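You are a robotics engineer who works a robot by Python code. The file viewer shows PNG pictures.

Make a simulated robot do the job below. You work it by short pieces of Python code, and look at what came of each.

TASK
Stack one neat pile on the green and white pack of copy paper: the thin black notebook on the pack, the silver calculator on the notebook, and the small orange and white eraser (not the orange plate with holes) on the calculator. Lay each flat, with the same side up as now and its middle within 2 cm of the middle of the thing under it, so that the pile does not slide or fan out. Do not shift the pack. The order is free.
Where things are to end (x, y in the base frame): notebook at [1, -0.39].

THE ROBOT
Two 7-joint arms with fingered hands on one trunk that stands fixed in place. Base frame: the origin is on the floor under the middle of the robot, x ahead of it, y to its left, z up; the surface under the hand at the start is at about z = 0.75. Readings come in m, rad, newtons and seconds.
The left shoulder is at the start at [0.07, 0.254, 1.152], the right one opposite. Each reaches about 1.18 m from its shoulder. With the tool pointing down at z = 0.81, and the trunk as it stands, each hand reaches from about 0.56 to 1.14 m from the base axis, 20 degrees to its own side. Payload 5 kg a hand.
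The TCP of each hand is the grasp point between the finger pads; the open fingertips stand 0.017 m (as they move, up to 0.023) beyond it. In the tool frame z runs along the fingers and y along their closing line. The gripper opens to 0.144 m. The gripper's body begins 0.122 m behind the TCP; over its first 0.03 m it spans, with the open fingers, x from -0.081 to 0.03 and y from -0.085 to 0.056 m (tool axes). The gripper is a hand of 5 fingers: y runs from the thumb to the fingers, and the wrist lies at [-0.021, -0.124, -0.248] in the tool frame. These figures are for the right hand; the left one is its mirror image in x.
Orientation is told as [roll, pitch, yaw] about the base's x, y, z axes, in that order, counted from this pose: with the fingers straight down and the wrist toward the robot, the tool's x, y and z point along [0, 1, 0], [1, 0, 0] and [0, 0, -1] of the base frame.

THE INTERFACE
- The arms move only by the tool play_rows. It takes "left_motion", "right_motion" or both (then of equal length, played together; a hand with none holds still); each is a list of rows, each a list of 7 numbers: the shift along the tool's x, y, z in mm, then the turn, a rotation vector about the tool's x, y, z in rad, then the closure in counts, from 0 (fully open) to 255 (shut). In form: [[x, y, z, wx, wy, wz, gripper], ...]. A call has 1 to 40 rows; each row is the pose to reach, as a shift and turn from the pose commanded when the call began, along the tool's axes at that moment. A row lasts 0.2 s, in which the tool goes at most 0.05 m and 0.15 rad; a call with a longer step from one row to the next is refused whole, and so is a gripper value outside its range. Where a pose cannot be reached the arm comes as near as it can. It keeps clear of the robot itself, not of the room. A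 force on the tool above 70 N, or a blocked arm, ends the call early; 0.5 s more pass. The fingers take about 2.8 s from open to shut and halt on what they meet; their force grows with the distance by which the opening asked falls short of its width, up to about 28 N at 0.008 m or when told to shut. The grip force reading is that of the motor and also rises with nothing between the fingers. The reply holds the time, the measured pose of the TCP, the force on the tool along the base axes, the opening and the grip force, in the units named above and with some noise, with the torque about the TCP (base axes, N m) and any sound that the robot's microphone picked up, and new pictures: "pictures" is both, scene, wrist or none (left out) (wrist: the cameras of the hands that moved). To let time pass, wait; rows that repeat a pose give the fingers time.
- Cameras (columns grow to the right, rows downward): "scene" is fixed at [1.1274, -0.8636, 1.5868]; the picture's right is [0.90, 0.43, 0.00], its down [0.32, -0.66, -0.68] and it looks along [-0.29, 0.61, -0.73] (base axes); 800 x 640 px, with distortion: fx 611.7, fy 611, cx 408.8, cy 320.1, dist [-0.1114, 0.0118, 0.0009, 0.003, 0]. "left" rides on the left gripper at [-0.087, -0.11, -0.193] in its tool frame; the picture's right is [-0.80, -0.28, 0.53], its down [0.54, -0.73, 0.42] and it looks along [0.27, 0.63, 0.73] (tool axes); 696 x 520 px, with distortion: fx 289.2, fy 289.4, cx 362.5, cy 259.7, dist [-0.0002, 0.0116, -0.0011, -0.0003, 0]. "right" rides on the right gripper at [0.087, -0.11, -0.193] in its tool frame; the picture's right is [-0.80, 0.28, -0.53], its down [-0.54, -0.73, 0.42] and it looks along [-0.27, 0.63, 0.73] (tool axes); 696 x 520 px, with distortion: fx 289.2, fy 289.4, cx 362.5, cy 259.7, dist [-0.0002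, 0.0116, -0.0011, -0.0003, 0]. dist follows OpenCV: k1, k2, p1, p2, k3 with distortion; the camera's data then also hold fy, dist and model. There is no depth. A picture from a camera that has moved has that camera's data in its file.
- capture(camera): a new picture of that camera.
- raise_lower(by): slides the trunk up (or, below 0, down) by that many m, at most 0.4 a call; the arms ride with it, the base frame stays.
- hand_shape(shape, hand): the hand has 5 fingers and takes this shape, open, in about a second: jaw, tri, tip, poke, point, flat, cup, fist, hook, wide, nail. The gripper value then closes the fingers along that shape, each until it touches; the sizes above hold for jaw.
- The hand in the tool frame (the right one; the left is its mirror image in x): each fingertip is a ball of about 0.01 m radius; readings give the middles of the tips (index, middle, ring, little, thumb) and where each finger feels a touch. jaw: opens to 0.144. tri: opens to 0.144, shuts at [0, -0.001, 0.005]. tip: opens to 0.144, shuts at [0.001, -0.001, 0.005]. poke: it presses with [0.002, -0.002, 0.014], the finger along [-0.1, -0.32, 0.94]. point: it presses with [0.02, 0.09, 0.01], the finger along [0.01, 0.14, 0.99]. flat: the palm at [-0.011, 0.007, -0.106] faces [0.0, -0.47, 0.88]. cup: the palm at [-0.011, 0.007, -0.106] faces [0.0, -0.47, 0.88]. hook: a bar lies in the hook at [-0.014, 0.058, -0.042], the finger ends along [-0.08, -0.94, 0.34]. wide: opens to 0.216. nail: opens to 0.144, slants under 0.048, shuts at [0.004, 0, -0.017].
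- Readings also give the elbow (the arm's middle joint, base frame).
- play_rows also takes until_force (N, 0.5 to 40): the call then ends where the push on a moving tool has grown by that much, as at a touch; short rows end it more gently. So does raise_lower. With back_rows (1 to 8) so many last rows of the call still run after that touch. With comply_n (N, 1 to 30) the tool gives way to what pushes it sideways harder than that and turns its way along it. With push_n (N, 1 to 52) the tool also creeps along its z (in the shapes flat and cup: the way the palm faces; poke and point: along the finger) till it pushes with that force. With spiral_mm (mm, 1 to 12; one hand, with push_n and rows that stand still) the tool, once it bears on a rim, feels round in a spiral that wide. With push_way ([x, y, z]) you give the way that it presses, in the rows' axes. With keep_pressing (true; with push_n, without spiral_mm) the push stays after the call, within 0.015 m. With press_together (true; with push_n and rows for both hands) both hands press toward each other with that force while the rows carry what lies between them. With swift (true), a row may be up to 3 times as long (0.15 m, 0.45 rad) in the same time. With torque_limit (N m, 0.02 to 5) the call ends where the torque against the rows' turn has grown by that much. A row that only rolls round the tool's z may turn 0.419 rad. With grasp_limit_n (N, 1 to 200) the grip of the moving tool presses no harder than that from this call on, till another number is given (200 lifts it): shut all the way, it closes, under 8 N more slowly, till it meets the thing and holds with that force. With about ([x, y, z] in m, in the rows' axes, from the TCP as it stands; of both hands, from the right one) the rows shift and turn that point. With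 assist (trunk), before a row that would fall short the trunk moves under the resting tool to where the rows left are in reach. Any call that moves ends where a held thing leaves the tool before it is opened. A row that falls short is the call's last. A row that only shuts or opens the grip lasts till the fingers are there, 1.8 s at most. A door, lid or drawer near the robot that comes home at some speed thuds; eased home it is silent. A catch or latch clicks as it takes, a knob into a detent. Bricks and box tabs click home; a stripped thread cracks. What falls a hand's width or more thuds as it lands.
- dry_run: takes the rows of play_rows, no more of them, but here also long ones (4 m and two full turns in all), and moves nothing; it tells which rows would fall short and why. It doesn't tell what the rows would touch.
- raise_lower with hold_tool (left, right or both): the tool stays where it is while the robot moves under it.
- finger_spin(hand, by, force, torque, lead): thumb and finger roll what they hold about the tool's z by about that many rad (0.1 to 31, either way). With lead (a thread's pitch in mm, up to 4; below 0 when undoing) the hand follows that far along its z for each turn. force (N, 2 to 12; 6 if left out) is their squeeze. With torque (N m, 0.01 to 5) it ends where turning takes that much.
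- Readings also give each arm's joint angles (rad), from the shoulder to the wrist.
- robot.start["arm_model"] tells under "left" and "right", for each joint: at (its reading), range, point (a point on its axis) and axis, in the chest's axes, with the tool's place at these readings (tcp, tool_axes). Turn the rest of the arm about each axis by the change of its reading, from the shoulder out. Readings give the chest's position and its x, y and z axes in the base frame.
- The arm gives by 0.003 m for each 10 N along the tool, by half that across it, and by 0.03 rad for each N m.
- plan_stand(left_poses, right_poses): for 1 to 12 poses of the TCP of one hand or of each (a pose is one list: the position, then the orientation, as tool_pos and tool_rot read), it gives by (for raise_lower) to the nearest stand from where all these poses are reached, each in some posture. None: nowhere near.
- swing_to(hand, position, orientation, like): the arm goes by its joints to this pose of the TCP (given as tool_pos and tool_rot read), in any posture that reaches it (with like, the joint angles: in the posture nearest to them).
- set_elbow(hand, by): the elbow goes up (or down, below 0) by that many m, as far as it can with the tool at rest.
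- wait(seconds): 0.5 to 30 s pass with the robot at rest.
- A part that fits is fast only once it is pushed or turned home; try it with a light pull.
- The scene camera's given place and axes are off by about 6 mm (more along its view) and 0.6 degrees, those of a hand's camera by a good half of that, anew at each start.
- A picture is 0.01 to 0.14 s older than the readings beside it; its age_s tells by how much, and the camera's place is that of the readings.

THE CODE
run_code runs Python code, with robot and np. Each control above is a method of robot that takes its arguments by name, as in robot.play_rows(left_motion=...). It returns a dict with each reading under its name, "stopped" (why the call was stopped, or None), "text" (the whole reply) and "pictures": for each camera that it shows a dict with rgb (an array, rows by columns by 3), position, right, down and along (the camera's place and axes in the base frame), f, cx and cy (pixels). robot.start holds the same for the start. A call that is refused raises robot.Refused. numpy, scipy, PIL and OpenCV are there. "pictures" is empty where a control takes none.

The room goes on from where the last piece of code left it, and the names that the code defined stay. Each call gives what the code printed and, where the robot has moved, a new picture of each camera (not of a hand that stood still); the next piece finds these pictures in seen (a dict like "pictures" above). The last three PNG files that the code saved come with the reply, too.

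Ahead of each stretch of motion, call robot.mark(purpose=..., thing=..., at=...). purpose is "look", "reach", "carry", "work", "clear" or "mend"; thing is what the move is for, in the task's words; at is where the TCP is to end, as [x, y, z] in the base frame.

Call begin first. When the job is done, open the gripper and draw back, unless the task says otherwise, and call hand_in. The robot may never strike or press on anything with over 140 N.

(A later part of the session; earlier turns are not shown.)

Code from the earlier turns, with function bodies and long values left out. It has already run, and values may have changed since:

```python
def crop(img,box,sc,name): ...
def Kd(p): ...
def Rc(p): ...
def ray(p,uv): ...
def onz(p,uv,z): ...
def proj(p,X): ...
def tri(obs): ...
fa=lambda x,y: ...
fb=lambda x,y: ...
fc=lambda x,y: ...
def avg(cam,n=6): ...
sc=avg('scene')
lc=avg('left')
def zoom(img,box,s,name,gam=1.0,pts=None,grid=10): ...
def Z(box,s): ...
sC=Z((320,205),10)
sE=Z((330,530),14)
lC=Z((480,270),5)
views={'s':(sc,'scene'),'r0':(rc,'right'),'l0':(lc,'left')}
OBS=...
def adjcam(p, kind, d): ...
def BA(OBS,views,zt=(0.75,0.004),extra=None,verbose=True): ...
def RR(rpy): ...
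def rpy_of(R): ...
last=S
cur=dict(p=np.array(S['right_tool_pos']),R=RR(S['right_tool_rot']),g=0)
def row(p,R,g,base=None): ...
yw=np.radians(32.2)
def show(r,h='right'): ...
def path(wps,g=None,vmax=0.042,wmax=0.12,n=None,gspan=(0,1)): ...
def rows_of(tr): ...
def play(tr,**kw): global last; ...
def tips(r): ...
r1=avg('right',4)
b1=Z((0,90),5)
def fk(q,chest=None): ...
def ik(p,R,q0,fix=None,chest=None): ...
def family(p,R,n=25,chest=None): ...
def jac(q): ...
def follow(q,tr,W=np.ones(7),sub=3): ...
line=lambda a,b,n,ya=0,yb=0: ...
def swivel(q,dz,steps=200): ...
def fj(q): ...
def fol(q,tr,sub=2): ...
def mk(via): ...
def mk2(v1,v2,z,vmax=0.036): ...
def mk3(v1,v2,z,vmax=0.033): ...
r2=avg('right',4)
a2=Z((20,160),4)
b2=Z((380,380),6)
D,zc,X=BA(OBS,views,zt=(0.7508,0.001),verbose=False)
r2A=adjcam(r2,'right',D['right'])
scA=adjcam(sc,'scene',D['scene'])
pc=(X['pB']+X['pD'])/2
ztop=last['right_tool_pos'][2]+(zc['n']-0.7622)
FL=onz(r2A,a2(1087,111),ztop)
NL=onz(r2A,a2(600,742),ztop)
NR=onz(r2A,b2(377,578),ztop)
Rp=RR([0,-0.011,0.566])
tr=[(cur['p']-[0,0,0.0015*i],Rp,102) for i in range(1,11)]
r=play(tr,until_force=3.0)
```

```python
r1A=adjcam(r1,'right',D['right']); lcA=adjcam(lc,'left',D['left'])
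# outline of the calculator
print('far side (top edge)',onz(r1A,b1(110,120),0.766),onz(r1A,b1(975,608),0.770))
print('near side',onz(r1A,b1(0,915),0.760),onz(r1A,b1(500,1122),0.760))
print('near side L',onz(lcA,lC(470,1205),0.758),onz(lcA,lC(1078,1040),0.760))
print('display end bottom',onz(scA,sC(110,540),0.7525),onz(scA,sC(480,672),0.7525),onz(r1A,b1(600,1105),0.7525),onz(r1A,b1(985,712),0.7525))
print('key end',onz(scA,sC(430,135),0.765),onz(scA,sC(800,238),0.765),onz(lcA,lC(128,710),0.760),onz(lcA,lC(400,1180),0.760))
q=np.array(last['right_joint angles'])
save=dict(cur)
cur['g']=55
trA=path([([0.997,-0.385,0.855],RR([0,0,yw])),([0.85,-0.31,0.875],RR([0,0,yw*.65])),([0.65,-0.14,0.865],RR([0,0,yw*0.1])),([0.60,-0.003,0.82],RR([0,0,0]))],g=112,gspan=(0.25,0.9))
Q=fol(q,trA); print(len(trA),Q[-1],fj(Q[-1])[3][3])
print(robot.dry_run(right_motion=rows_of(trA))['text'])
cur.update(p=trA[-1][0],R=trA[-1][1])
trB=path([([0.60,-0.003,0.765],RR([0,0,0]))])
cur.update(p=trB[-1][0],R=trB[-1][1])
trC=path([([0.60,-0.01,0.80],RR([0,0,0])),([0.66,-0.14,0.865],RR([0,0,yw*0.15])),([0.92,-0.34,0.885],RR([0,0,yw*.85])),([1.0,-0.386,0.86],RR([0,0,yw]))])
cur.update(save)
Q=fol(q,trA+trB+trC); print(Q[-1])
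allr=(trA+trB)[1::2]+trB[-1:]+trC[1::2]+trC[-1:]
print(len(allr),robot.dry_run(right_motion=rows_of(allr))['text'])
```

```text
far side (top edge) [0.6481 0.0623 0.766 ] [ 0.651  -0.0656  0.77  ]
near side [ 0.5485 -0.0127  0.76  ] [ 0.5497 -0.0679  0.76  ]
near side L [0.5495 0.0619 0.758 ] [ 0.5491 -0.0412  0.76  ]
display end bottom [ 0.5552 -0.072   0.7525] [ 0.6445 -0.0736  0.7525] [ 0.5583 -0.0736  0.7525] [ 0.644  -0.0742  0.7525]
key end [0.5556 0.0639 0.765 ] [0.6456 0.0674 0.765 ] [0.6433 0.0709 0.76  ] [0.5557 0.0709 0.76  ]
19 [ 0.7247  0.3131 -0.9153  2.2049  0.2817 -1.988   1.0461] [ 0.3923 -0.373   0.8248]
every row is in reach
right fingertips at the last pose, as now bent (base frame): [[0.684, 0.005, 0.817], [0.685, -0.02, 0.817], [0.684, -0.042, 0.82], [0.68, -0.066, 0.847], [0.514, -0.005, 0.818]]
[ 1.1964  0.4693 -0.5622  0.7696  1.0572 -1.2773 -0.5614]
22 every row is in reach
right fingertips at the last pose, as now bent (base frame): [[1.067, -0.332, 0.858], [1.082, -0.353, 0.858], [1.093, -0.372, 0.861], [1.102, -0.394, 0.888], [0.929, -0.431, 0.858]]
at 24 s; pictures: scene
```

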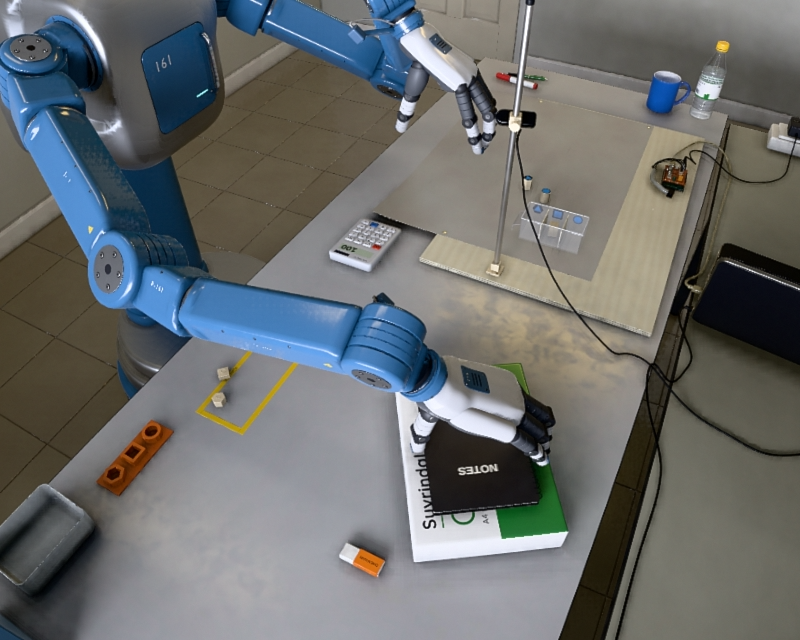

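```python
def swiv(q,dz):
    q=q.copy(); P0_,R0_,_,ps_=fj(q); z0=ps_[3][2]
    for i in range(300):
        P,R,J,ps_=fj(q); z=ps_[3][2]
        if (z-z0-dz)*np.sign(dz)>=0: break
        n=np.linalg.svd(J)[2][-1]
        if (fj(q+n*1e-3)[3][3][2]-z)*np.sign(dz)<0: n=-n
        q=fol(q+n*0.02,[(P0_,R0_,0)],1)[-1]
    return q
for dz in (0,0.03,0.05,0.07,0.1):
    q1=swiv(q,dz) if dz else q
    Q=fol(q1,trA+trB+trC); E=np.array([fj(a)[3][3] for a in Q]); i=E[:,2].argmin()
    print(dz,np.round(q1,2),'calc',np.round(Q[len(trA+trB)-1],2),'lowest elbow',np.round(E[i],3),'end',np.round(Q[-1],2),'j6min',Q[:,5].min().round(2))
print(np.round([fj(a)[3][3] for a in fol(q,trA+trB)],2)[::2])
```

```text
0 [ 1.13  0.47 -0.53  0.79  1.05 -1.23 -0.58] calc [ 0.66  0.35 -0.96  2.17  0.22 -1.88  1.06] lowest elbow [ 0.366 -0.389  0.806] end [ 1.2   0.47 -0.56  0.77  1.06 -1.28 -0.56] j6min -1.99
0.03 [ 1.21  0.56 -0.85  0.79  1.3  -1.12 -0.54] calc [ 0.91  0.47 -1.23  2.17  0.42 -1.79  1.34] lowest elbow [ 0.423 -0.438  0.894] end [ 1.28  0.55 -0.88  0.77  1.31 -1.17 -0.52] j6min -1.88
0.05 [ 1.28  0.59 -1.04  0.79  1.45 -1.05 -0.52] calc [ 1.06  0.51 -1.39  2.17  0.51 -1.72  1.47] lowest elbow [ 0.45  -0.452  0.949] end [ 1.34  0.58 -1.07  0.77  1.47 -1.11 -0.5 ] j6min -1.8
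0.07 [ 1.34  0.62 -1.22  0.79  1.59 -0.99 -0.52] calc [ 1.21  0.52 -1.54  2.17  0.59 -1.65  1.59] lowest elbow [ 0.471 -0.457  1.003] end [ 1.4   0.61 -1.25  0.77  1.61 -1.05 -0.5 ] j6min -1.71
0.1 [ 1.43  0.63 -1.46  0.79  1.78 -0.91 -0.53] calc [ 1.43  0.51 -1.76  2.17  0.68 -1.53  1.76] lowest elbow [ 0.495 -0.451  1.084] end [ 1.49  0.62 -1.5   0.77  1.81 -0.96 -0.51] j6min -1.57
[[ 0.48 -0.45  1.01]
 [ 0.47 -0.46  1.  ]
 [ 0.42 -0.51  0.95]
 [ 0.38 -0.53  0.93]
 [ 0.36 -0.54  0.91]
 [ 0.35 -0.53  0.89]
 [ 0.36 -0.5   0.87]
 [ 0.38 -0.46  0.85]
 [ 0.39 -0.4   0.83]
 [ 0.39 -0.37  0.82]
 [ 0.38 -0.38  0.82]
 [ 0.37 -0.39  0.81]]
at 24 s; pictures: none, as the robot has not moved
```

```python
robot.mark(purpose='clear',thing='thin black notebook',at=[0.998,-0.385,0.86])
p0=cur['p'].copy()
tr=[(p0+[0,0,dz],Rp,g) for dz,g in [(-0.0015,90),(-0.0022,76),(-0.0022,64),(-0.001,54),(0.003,50),(0.014,50),(0.030,50),(0.043,50)]]
r=play(tr)
robot.mark(purpose='reach',thing='silver calculator',at=[0.60,-0.003,0.77])
r=robot.set_elbow(hand='right',by=0.06); last=r; show(r)
cur['p']=np.array(r['right_tool_pos'])
trA=path([([0.85,-0.31,0.878],RR([0,0,yw*.65])),([0.65,-0.14,0.865],RR([0,0,yw*0.1])),([0.60,-0.003,0.822],RR([0,0,0]))],g=110,gspan=(0.2,0.9))
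Q=fol(np.array(r['right_joint angles']),trA); print(fj(Q[-1])[3][3])
d=robot.dry_run(right_motion=rows_of(trA))['text']; print(d)
if d.startswith('every') and fj(Q[-1])[3][3][2]>0.92:
    r=play(trA); print(tips(r))
```

```text
stopped : None
time : 26.6
right_tool_pos : [0.9999, -0.3862, 0.8588]
right_tool_rot : [-0.003, -0.018, 0.565]
right_contact_force : [0.5, -0.7, 0.1]
right_ft_torque : [0.01, 0.01, -0.04]
right_opening : 0.174
right_gripper_force : 0.1
right_shape : wide
right_fingertips : [[0.0088, 0.0956, -0.0054], [-0.0167, 0.0973, -0.0039], [-0.0392, 0.0981, -0.0088], [-0.0607, 0.0949, -0.0374], [-0.0006, -0.0968, -0.0071]]
right_joint angles : [1.175, 0.478, -0.527, 0.815, 1.042, -1.279, -0.559]
right_elbow : [0.4737, -0.4501, 1.0172]
right joints allow a turn about the tool's z of : [2.094, -0.349]
trunk travel left (down, up) : [-0.25, 0.69]
chest position : [0.0079, -0.0015, 1.1512]
stopped : None
time : 28.3
right_tool_pos : [1.0008, -0.3853, 0.8577]
right_tool_rot : [0.002, -0.014, 0.567]
right_contact_force : [-1.0, 0.1, 0.5]
right_ft_torque : [0.03, 0.01, -0.01]
right_opening : 0.174
right_gripper_force : 0.1
right_shape : wide
right_fingertips : [[0.0088, 0.0956, -0.0054], [-0.0167, 0.0973, -0.0039], [-0.0392, 0.0981, -0.0088], [-0.0607, 0.0949, -0.0374], [-0.0006, -0.0968, -0.0071]]
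right_joint angles : [1.34, 0.607, -1.094, 0.805, 1.494, -1.079, -0.499]
right_elbow : [0.4651, -0.4963, 1.0776]
trunk travel left (down, up) : [-0.25, 0.69]
chest position : [0.0078, -0.0004, 1.1527]
[ 0.4708 -0.4506  0.9926]
every row is in reach
right fingertips at the last pose, as now bent (base frame): [[0.693, 0.004, 0.828], [0.694, -0.021, 0.827], [0.695, -0.044, 0.832], [0.691, -0.066, 0.86], [0.5, -0.005, 0.83]]
stopped : None
time : 32.6
right_tool_pos : [0.5987, -0.0048, 0.8226]
right_tool_rot : [0.001, -0.004, 0.005]
right_contact_force : [-0.2, 1.0, -0.1]
right_ft_torque : [0.0, 0.01, 0.0]
right_opening : 0.1217
right_gripper_force : 0.1
right_shape : wide
right_fingertips : [[0.0086, 0.071, 0.0059], [-0.0162, 0.0722, 0.0055], [-0.0388, 0.0726, 0.0005], [-0.0609, 0.073, -0.0228], [-0.0003, -0.0728, 0.0044]]
right_joint angles : [1.187, 0.515, -1.379, 2.222, 0.63, -1.768, 1.51]
right_elbow : [0.4661, -0.4529, 1.0004]
right joints allow a turn about the tool's z of : [1.396, -3.316]
trunk travel left (down, up) : [-0.25, 0.69]
chest position : [0.0068, -0.0002, 1.1516]
[[ 0.6697  0.0042  0.817 ]
 [ 0.671  -0.0206  0.8174]
 [ 0.6715 -0.0432  0.8224]
 [ 0.6719 -0.0654  0.8456]
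 [ 0.5259 -0.0055  0.8179]]
at 33 s; pictures: scene, right
```

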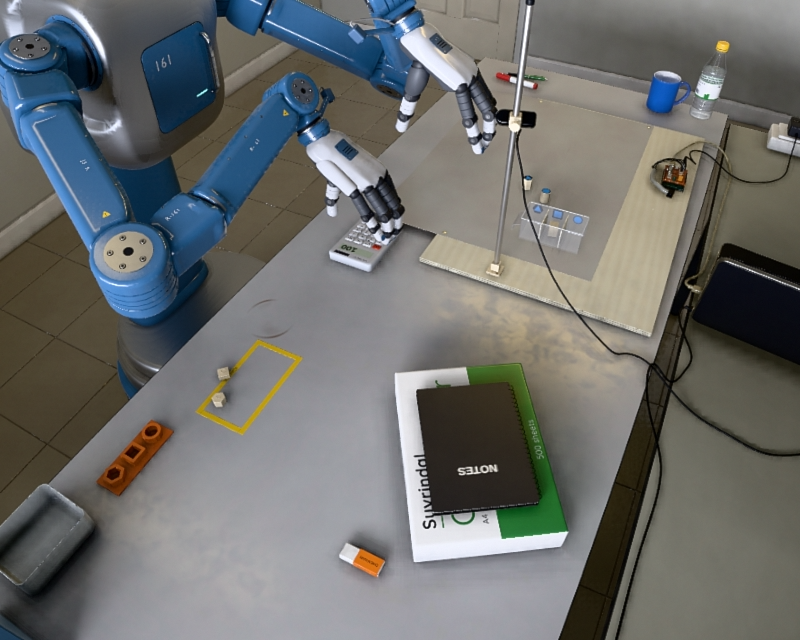

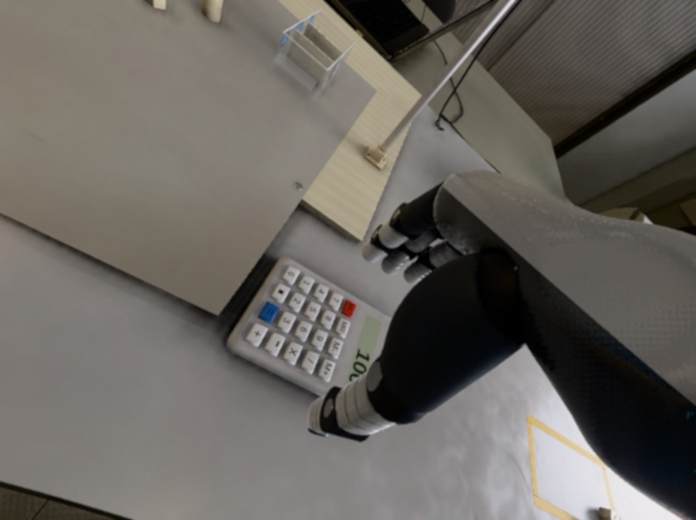

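```python
s3=avg('scene',4); r3=avg('right',3)
s3A=adjcam(s3,'scene',D['scene']); r3A=adjcam(r3,'right',D['right'])
zoom(s3['rgb'],(385,350,580,570),5,'a.png',0.8,pts=proj(s3A,[X['pA'],X['pB'],X['pD'],X['pCb']]))
box=[[x,y,z] for x in (0.5495,0.6505) for y in (-0.074,0.071) for z in (0.751,)]
zoom(r3['rgb'],(210,240,410,410),6,'b.png',1.0,pts=proj(r3A,box+[X['red'],X['blue'],X['k0'],X['k9']]))
```

```text
at 33 s; pictures: a.png, b.png
```

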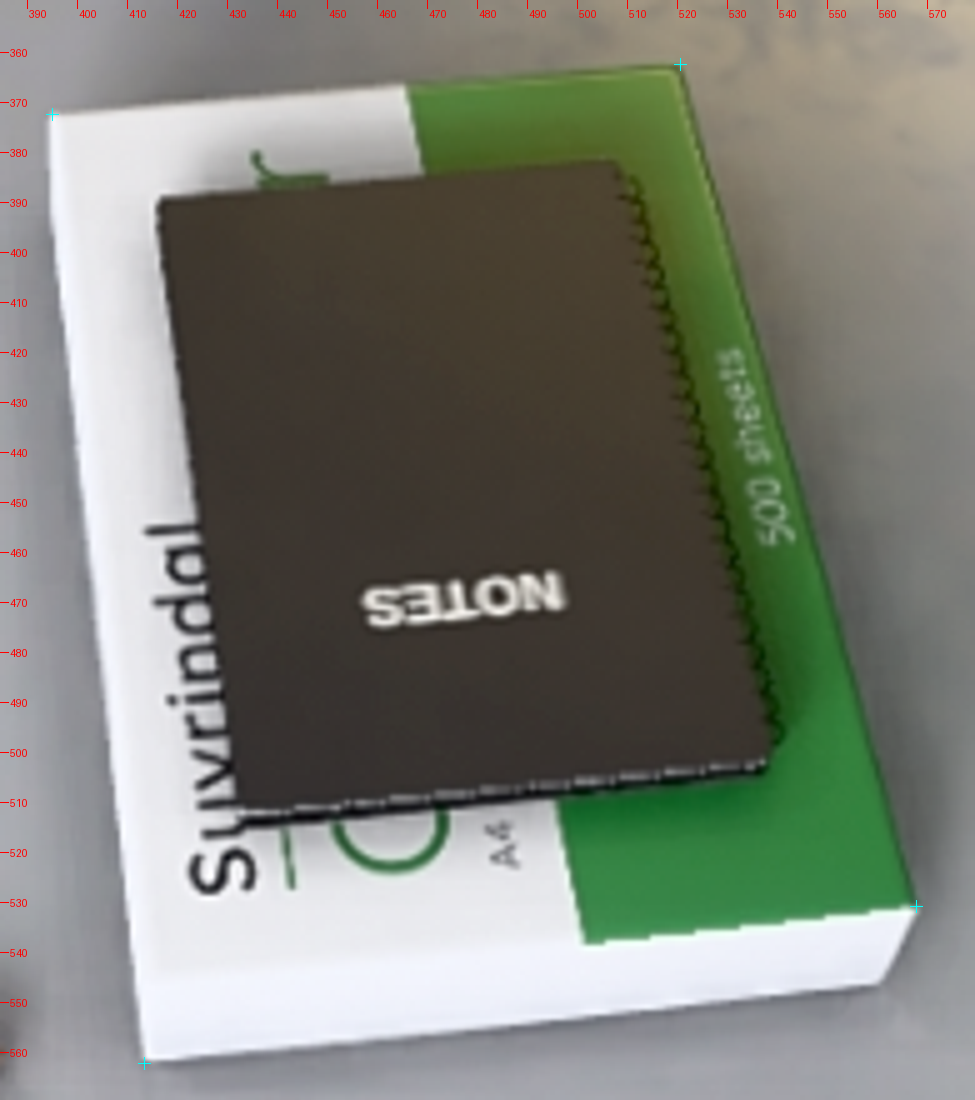

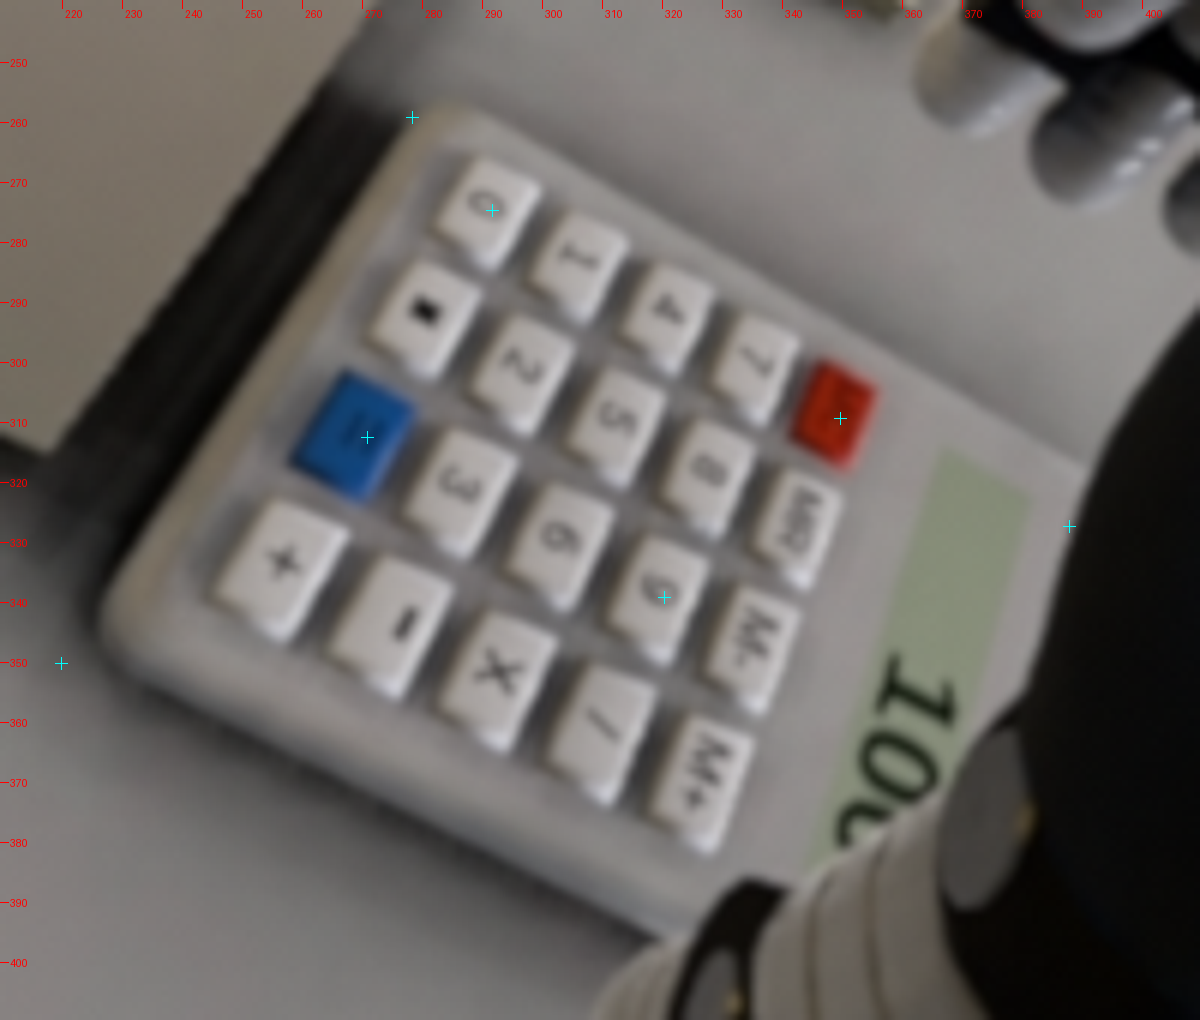

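```python
a3=Z((385,350),5)
C=[onz(s3A,a3(*uv),0.815) for uv in [(155,198),(618,158),(769,760),(233,810)]]
nbc=np.mean(C,0); print(np.array(C),nbc,np.degrees(np.arctan2(*(C[1]-C[0]+C[2]-C[3])[1::-1])))
cur['p']=np.array(last['right_tool_pos']); cur['R']=RR(last['right_tool_rot'])
Rg=RR([0,-0.008,0])
tr=path([([0.600,-0.002,0.7705],Rg)],g=114,vmax=0.018)
r=play(tr); print(tips(r))
if r['stopped'] is None and abs(r['right_contact_force'][2])<3:
    r=play([(cur['p'],Rg,g) for g in (124,134,144,156,156,156)],grasp_limit_n=14); print(tips(r))
```

```text
[[ 0.8822 -0.3387  0.815 ]
 [ 1.0074 -0.259   0.815 ]
 [ 1.1177 -0.4371  0.815 ]
 [ 0.9917 -0.5152  0.815 ]] [ 0.9997 -0.3875  0.815 ] 32.149011572338246
stopped : None
time : 34.0
right_tool_pos : [0.5998, -0.0008, 0.7694]
right_tool_rot : [0.001, -0.004, 0.005]
right_contact_force : [0.3, 0.0, 0.1]
right_ft_torque : [-0.03, -0.02, 0.02]
right_opening : 0.1188
right_gripper_force : 0.2
right_shape : wide
right_fingertips : [[0.0081, 0.0694, 0.0057], [-0.0169, 0.0694, 0.0047], [-0.0394, 0.0711, 0.0004], [-0.0599, 0.0693, -0.0206], [-0.0006, -0.0712, 0.0042]]
right_joint angles : [1.124, 0.518, -1.442, 2.182, 0.536, -1.702, 1.518]
right_elbow : [0.4552, -0.4556, 0.9723]
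right joints allow a turn about the tool's z of : [1.396, -3.491]
trunk travel left (down, up) : [-0.25, 0.69]
chest position : [0.0069, 0.0012, 1.153]
[[ 0.6692  0.0077  0.764 ]
 [ 0.6693 -0.0173  0.765 ]
 [ 0.6711 -0.0398  0.7692]
 [ 0.6693 -0.0604  0.7902]
 [ 0.5286 -0.0018  0.7649]]
stopped : None
time : 36.4
right_tool_pos : [0.5998, -0.0008, 0.7694]
right_tool_rot : [0.001, -0.004, 0.005]
right_contact_force : [0.6, 0.0, -0.6]
right_mean force : [0.03, -0.06, 0.08]
right_ft_torque : [-0.03, -0.02, 0.01]
right_opening : 0.0944
right_gripper_force : 14.2
right_shape : wide
right_fingertips : [[0.0076, 0.0579, 0.0061], [-0.0159, 0.0578, 0.0053], [-0.0395, 0.0563, 0.0], [-0.0597, 0.0575, -0.0181], [0.002, -0.0577, 0.0046]]
right_touch : [[0.0077, 0.0508, 0.0059], [-0.016, 0.0503, 0.0046], [-0.0381, 0.0494, 0.0025], None, [0.0005, -0.0494, 0.0042]]
right_joint angles : [1.124, 0.518, -1.442, 2.183, 0.536, -1.702, 1.518]
right_elbow : [0.4552, -0.4556, 0.9723]
right joints allow a turn about the tool's z of : [1.396, -3.491]
trunk travel left (down, up) : [-0.25, 0.69]
chest position : [0.0069, 0.0013, 1.153]
[[ 0.6577  0.0071  0.7635]
 [ 0.6577 -0.0164  0.7643]
 [ 0.6563 -0.04    0.7696]
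 [ 0.6575 -0.0602  0.7877]
 [ 0.5421  0.0009  0.7646]]
at 36 s; pictures: scene, right
```

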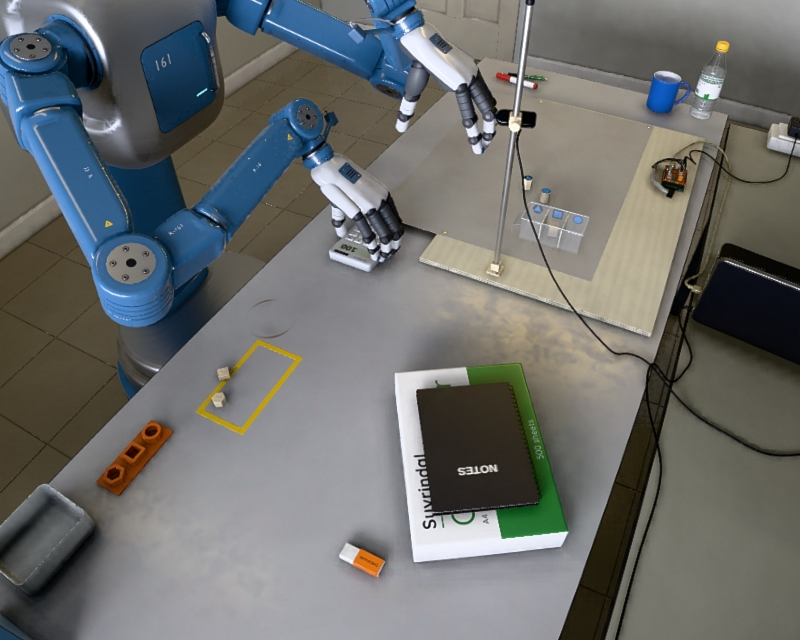

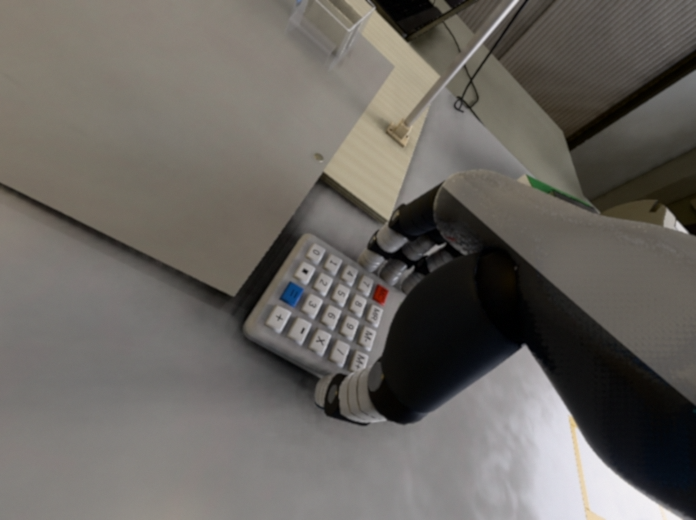

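```python
rgc=avg('right',3)
robot.mark(purpose='carry',thing='silver calculator',at=[1.0,-0.387,0.834])
cur['p']=np.array(last['right_tool_pos']); cur['R']=RR(last['right_tool_rot'])
pt=-0.004; yc=0.566
tr=path([([0.60,-0.006,0.80],RR([0,pt,0.005])),([0.66,-0.13,0.868],RR([0,pt,yc*0.15])),([0.92,-0.335,0.885],RR([0,pt,yc*.85])),([1.0,-0.387,0.855],RR([0,pt,yc]))],vmax=0.034)
Q=fol(np.array(last['right_joint angles']),tr); print(len(tr),Q[-1],min(fj(a)[3][3][2] for a in Q))
d=robot.dry_run(right_motion=rows_of(tr))['text']; print(d)
if d.startswith('every'):
    r=play(tr); print(tips(r))
```

```text
22 [ 1.3506  0.5938 -1.1285  0.7678  1.5197 -1.0772 -0.5116] 0.9760468580773585
every row is in reach
right fingertips at the last pose, as now bent (base frame): [[1.041, -0.353, 0.852], [1.053, -0.373, 0.854], [1.065, -0.393, 0.859], [1.076, -0.411, 0.877], [0.946, -0.421, 0.854]]
stopped : None
time : 41.8
right_tool_pos : [0.9956, -0.3898, 0.8573]
right_tool_rot : [-0.006, -0.008, 0.561]
right_contact_force : [-0.4, 0.0, -1.4]
right_ft_torque : [-0.03, 0.0, -0.02]
right_opening : 0.0945
right_gripper_force : 13.7
right_shape : wide
right_fingertips : [[0.0076, 0.0579, 0.0061], [-0.0159, 0.0578, 0.0053], [-0.0395, 0.0563, 0.0], [-0.0597, 0.0575, -0.0181], [-0.0008, -0.0577, 0.0041]]
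right_touch : [[0.0081, 0.0496, 0.0058], [-0.0165, 0.0499, 0.0045], [-0.0396, 0.0501, 0.004], None, [-0.0002, -0.0503, 0.0043]]
right_joint angles : [1.354, 0.634, -1.14, 0.841, 1.511, -1.068, -0.469]
right_elbow : [0.4584, -0.5051, 1.0806]
right joints allow a turn about the tool's z of : [2.094, -0.349]
trunk travel left (down, up) : [-0.25, 0.69]
chest position : [0.0075, -0.0013, 1.1488]
[[ 1.0406 -0.3526  0.8516]
 [ 1.0531 -0.3725  0.8526]
 [ 1.0643 -0.3933  0.858 ]
 [ 1.0759 -0.4097  0.8762]
 [ 0.9472 -0.4212  0.8527]]
at 42 s; pictures: scene, right
```

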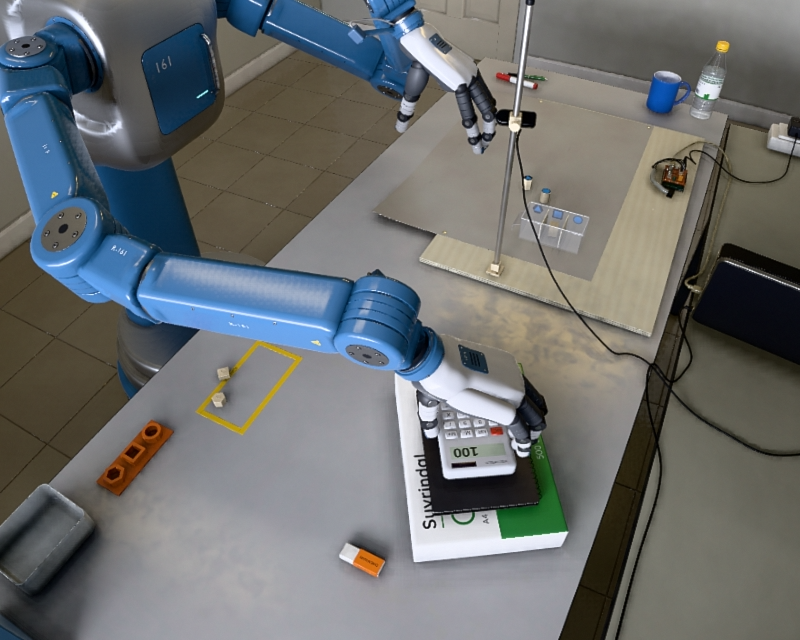

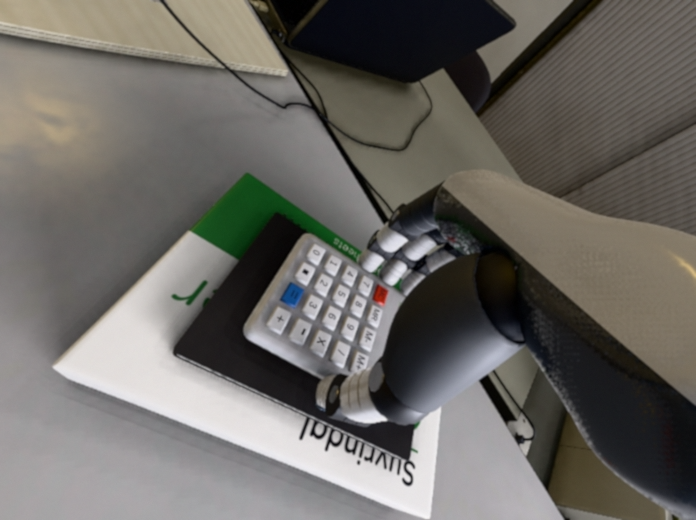

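```python
c=robot.capture(camera='right'); print({k:v for k,v in c.items() if k in('right_tool_pos','right_tool_rot','time')},c['pictures']['right']['position'])
cur['p']=np.array(last['right_tool_pos']); cur['R']=RR(last['right_tool_rot'])
Rp=RR([0,-0.004,yc])
r=play(path([([0.9995,-0.387,0.841],Rp)],vmax=0.012))
err=np.array([0.9995,-0.387,0])-np.array(r['right_tool_pos']); err[2]=0; print('err',err)
tr=[(cur['p']+err*min(1,i/2)-[0,0,0.0015*i],Rp,156) for i in range(1,10)]
r=play(tr,until_force=3.0); print(tips(r))
```

```text
{} [ 0.8547 -0.3745  1.0482]
stopped : None
time : 43.6
right_tool_pos : [0.9997, -0.3863, 0.8412]
right_tool_rot : [0.005, -0.009, 0.562]
right_contact_force : [-0.1, 0.0, -2.3]
right_ft_torque : [-0.05, 0.0, 0.0]
right_opening : 0.095
right_gripper_force : 13.9
right_shape : wide
right_fingertips : [[0.0076, 0.0579, 0.0061], [-0.0159, 0.0578, 0.0053], [-0.0395, 0.0563, 0.0], [-0.0597, 0.0575, -0.0181], [0.0007, -0.0578, 0.0052]]
right_touch : [[0.009, 0.051, 0.0048], [-0.0164, 0.0493, 0.0049], [-0.0383, 0.0488, 0.0031], None, [0.0002, -0.0507, 0.0046]]
right_joint angles : [1.34, 0.609, -1.129, 0.798, 1.518, -1.058, -0.496]
right_elbow : [0.4659, -0.4957, 1.072]
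right joints allow a turn about the tool's z of : [1.92, -0.175]
trunk travel left (down, up) : [-0.25, 0.69]
chest position : [0.0075, -0.0012, 1.1488]
err [-0.0002 -0.0007  0.    ]
stopped : stopped in row 7 (right hand): the force on the tool changed by as much as was asked; the commanded pose now lies on the row's line, as far along as the tool got
time : 45.6
right_tool_pos : [1.0005, -0.3884, 0.8363]
right_tool_rot : [0.004, -0.009, 0.56]
right_contact_force : [0.2, -0.6, 1.0]
right_ft_torque : [-0.09, -0.02, 0.0]
right_opening : 0.0942
right_gripper_force : 14.0
right_shape : wide
right_fingertips : [[0.0076, 0.0579, 0.0061], [-0.0156, 0.058, 0.0066], [-0.0395, 0.0563, 0.0], [-0.0597, 0.0575, -0.0181], [0.0003, -0.058, 0.004]]
right_touch : [[0.0087, 0.0494, 0.0066], [-0.0151, 0.0498, 0.0057], [-0.0398, 0.0493, 0.0021], None, [0.0, -0.0506, 0.0046]]
right_joint angles : [1.332, 0.606, -1.124, 0.787, 1.517, -1.054, -0.508]
right_elbow : [0.4665, -0.4943, 1.0704]
right joints allow a turn about the tool's z of : [1.92, -0.175]
trunk travel left (down, up) : [-0.247, 0.693]
chest position : [0.0073, -0.0011, 1.1488]
stopped in row 7 (right hand) : the force on the tool changed by as much as was asked; the commanded pose now lies on the row's line, as far along as the tool got
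[[ 1.0456 -0.3512  0.8308]
 [ 1.058  -0.3708  0.8302]
 [ 1.0692 -0.392   0.8366]
 [ 1.0808 -0.4086  0.8547]
 [ 0.9512 -0.4189  0.8318]]
at 46 s; pictures: scene, right
```

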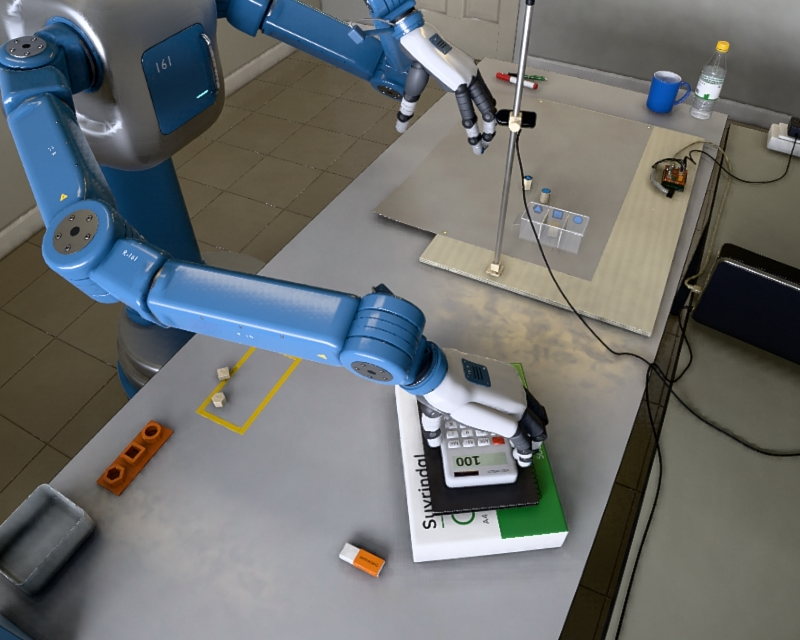

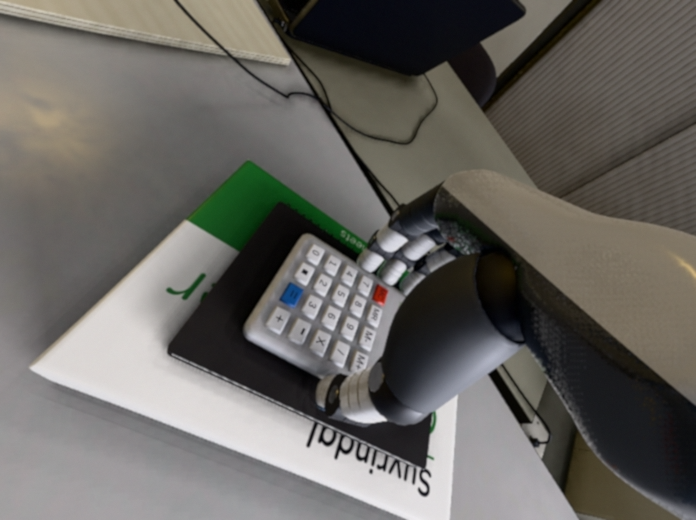

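```python
r4=avg('right',3)
E=[onz(scA,sE(*uv),0.763) for uv in [(228,176),(775,428),(668,620),(122,342)]]
ec=np.mean(E,0); ey=np.arctan2(*(E[1]-E[0]+E[2]-E[3])[1::-1]); print(np.array(E),ec,np.degrees(ey),np.linalg.norm(E[1]-E[0]),np.linalg.norm(E[2]-E[1]))
ye=ey-np.pi/2
save=dict(cur); q=np.array(last['right_joint angles']); p0=cur['p'].copy()
trO=[(p0+[0,0,dz],Rp,g) for dz,g in [(0,146),(0,134),(0,122),(0.002,114),(0.012,114),(0.028,114),(0.045,114)]]
cur.update(p=trO[-1][0],g=114)
trA=path([([0.965,-0.50,0.895],RR([0,0,yc+(ye-yc)*0.5])),([0.932,-0.59,0.862],RR([0,0,ye+0.12])),([ec[0],ec[1],0.825],RR([0,0,ye]))],g=200,gspan=(0.15,0.9),wmax=0.125)
cur.update(p=trA[-1][0],R=trA[-1][1])
trB=path([([ec[0],ec[1],0.768],RR([0,0,ye]))])
cur.update(p=trB[-1][0],R=trB[-1][1])
trC=path([([ec[0],ec[1],0.82],RR([0,0,ye])),([0.935,-0.575,0.88],RR([0,0,ye+0.35])),([0.985,-0.43,0.895],RR([0,0,yc-0.3])),([1.0,-0.387,0.875],RR([0,0,yc]))],wmax=0.125)
cur.update(save)
Q=fol(q,trO+trA+trB+trC); print(len(trA),len(trC)); print(Q[::5]); print(min(fj(a)[3][3][2] for a in Q))
allr=trO[-1:]+trA[1::2]+trA[-1:]+trB[-1:]+trC[1::2]+trC[-1:]
print(len(allr),robot.dry_run(right_motion=rows_of(allr))['text'])
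print(robot.dry_run(right_motion=rows_of(trO+trA+trB))['text'])
```

```text
[[ 0.8952 -0.5876  0.763 ]
 [ 0.9562 -0.5858  0.763 ]
 [ 0.9558 -0.6075  0.763 ]
 [ 0.8945 -0.6074  0.763 ]] [ 0.9254 -0.5971  0.763 ] 0.7881491059005883 0.0609353574388254 0.02168747446495319
19 23
[[ 1.3302  0.5875 -1.1251  0.7526  1.5219 -1.0577 -0.5298]
 [ 1.3615  0.5938 -1.126   0.7649  1.519  -1.089  -0.5112]
 [ 1.3854  0.7201 -1.2094  0.9905  1.2988 -1.0472  0.0448]
 [ 1.4137  0.7866 -1.2958  1.1275  0.9487 -1.2064  0.8125]
 [ 1.4294  0.7321 -1.3298  1.0222  0.781  -1.4852  1.3334]
 [ 1.3869  0.6186 -1.3337  0.7731  0.7351 -1.6348  1.6783]
 [ 1.3412  0.6002 -1.3385  0.7365  0.7305 -1.5805  1.6978]
 [ 1.4263  0.7332 -1.3305  1.0095  0.7682 -1.5385  1.416 ]
 [ 1.4122  0.8086 -1.3092  1.1418  0.8825 -1.2849  0.9931]
 [ 1.3972  0.795  -1.2607  1.1002  1.1377 -1.0815  0.4086]
 [ 1.3837  0.6498 -1.1689  0.8559  1.4739 -1.0747 -0.3389]]
1.0604639622448142
24 every row is in reach
right fingertips at the last pose, as now bent (base frame): [[1.044, -0.349, 0.867], [1.056, -0.369, 0.867], [1.068, -0.39, 0.873], [1.079, -0.407, 0.891], [0.95, -0.418, 0.87]]
every row is in reach
right fingertips at the last pose, as now bent (base frame): [[0.933, -0.655, 0.76], [0.91, -0.655, 0.76], [0.886, -0.654, 0.766], [0.865, -0.655, 0.784], [0.923, -0.539, 0.762]]
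at 46 s; pictures: scene
```

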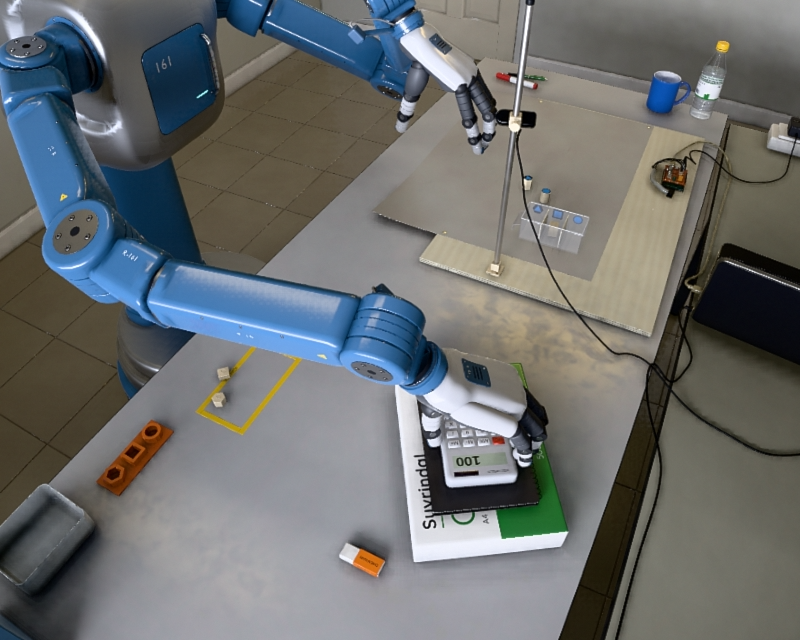

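```python
robot.mark(purpose='clear',thing='silver calculator',at=[1.0,-0.388,0.881])
r=play(trO)
robot.mark(purpose='reach',thing='small orange and white eraser',at=[0.925,-0.597,0.769])
if r['stopped'] is None and r['right_opening']>0.11:
    cur['p']=np.array(r['right_tool_pos']); cur['R']=RR(r['right_tool_rot'])
    trA=path([([0.965,-0.50,0.895],RR([0,0,yc+(ye-yc)*0.5])),([0.932,-0.59,0.862],RR([0,0,ye+0.12])),([ec[0],ec[1],0.822],RR([0,0,ye]))],g=200,gspan=(0.15,0.9),wmax=0.125)
    d=robot.dry_run(right_motion=rows_of(trA))['text']; print(d)
    if d.startswith('every'): r=play(trA); print(tips(r))
```

```text
stopped : None
time : 48.7
right_tool_pos : [0.9999, -0.3884, 0.8799]
right_tool_rot : [0.007, 0.0, 0.561]
right_contact_force : [0.2, -0.4, 0.0]
right_ft_torque : [0.01, 0.02, 0.0]
right_opening : 0.1194
right_gripper_force : 0.1
right_shape : wide
right_fingertips : [[0.0098, 0.0683, 0.0058], [-0.0154, 0.0692, 0.0068], [-0.039, 0.0709, -0.0012], [-0.0606, 0.0692, -0.0209], [-0.0003, -0.0729, 0.0044]]
right_joint angles : [1.382, 0.606, -1.112, 0.791, 1.501, -1.119, -0.483]
right_elbow : [0.4703, -0.4958, 1.0907]
right joints allow a turn about the tool's z of : [2.094, -0.175]
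trunk travel left (down, up) : [-0.247, 0.693]
chest position : [0.0075, -0.0012, 1.1488]
every row is in reach
right fingertips at the last pose, as now bent (base frame): [[0.936, -0.667, 0.816], [0.912, -0.668, 0.816], [0.888, -0.669, 0.822], [0.867, -0.668, 0.843], [0.925, -0.526, 0.818]]
stopped : None
time : 52.9
right_tool_pos : [0.9266, -0.5983, 0.8222]
right_tool_rot : [0.003, 0.003, -1.556]
right_contact_force : [-0.9, -0.2, -0.1]
right_ft_torque : [-0.01, -0.06, 0.01]
right_opening : 0.048
right_gripper_force : 0.0
right_shape : wide
right_fingertips : [[0.0083, 0.0334, 0.0051], [-0.015, 0.0338, 0.0067], [-0.0392, 0.0339, -0.0001], [-0.0603, 0.0371, -0.017], [-0.0006, -0.0355, 0.0035]]
right_joint angles : [1.4, 0.637, -1.34, 0.803, 0.742, -1.641, 1.688]
right_elbow : [0.4609, -0.502, 1.0863]
right joints allow a turn about the tool's z of : [0.175, -2.269]
trunk travel left (down, up) : [-0.247, 0.693]
chest position : [0.007, -0.001, 1.1442]
[[ 0.9354 -0.6316  0.817 ]
 [ 0.9121 -0.6323  0.8154]
 [ 0.8879 -0.6328  0.8221]
 [ 0.8668 -0.6363  0.8389]
 [ 0.9255 -0.5628  0.8188]]
at 53 s; pictures: scene, right
```

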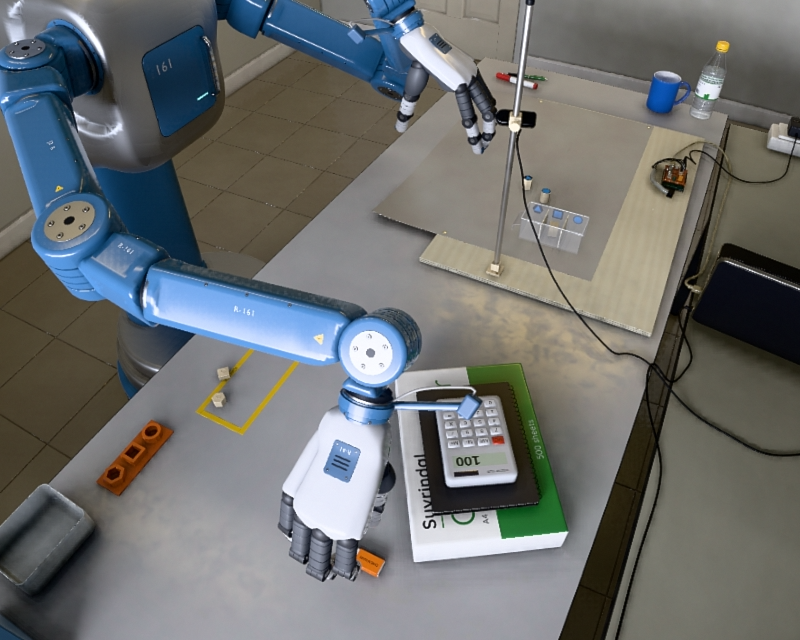

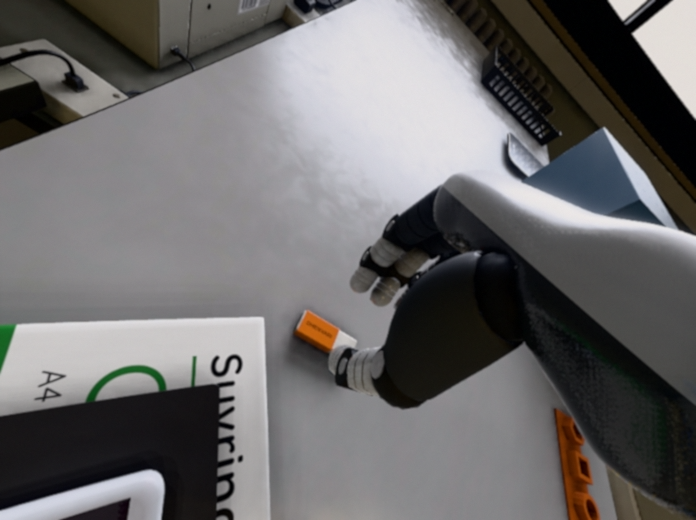

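```python
s5=avg('scene',4); r5=avg('right',4)
s5A=adjcam(s5,'scene',D['scene']); r5A=adjcam(r5,'right',D['right'])
zoom(r5['rgb'],(240,280,390,390),8,'a.png',0.9,pts=proj(r5A,E+[[*X['pCb'][:2],zc['p']]]))
zoom(s5['rgb'],(405,370,550,520),7,'b.png',0.9)
```

```text
at 53 s; pictures: a.png, b.png
```

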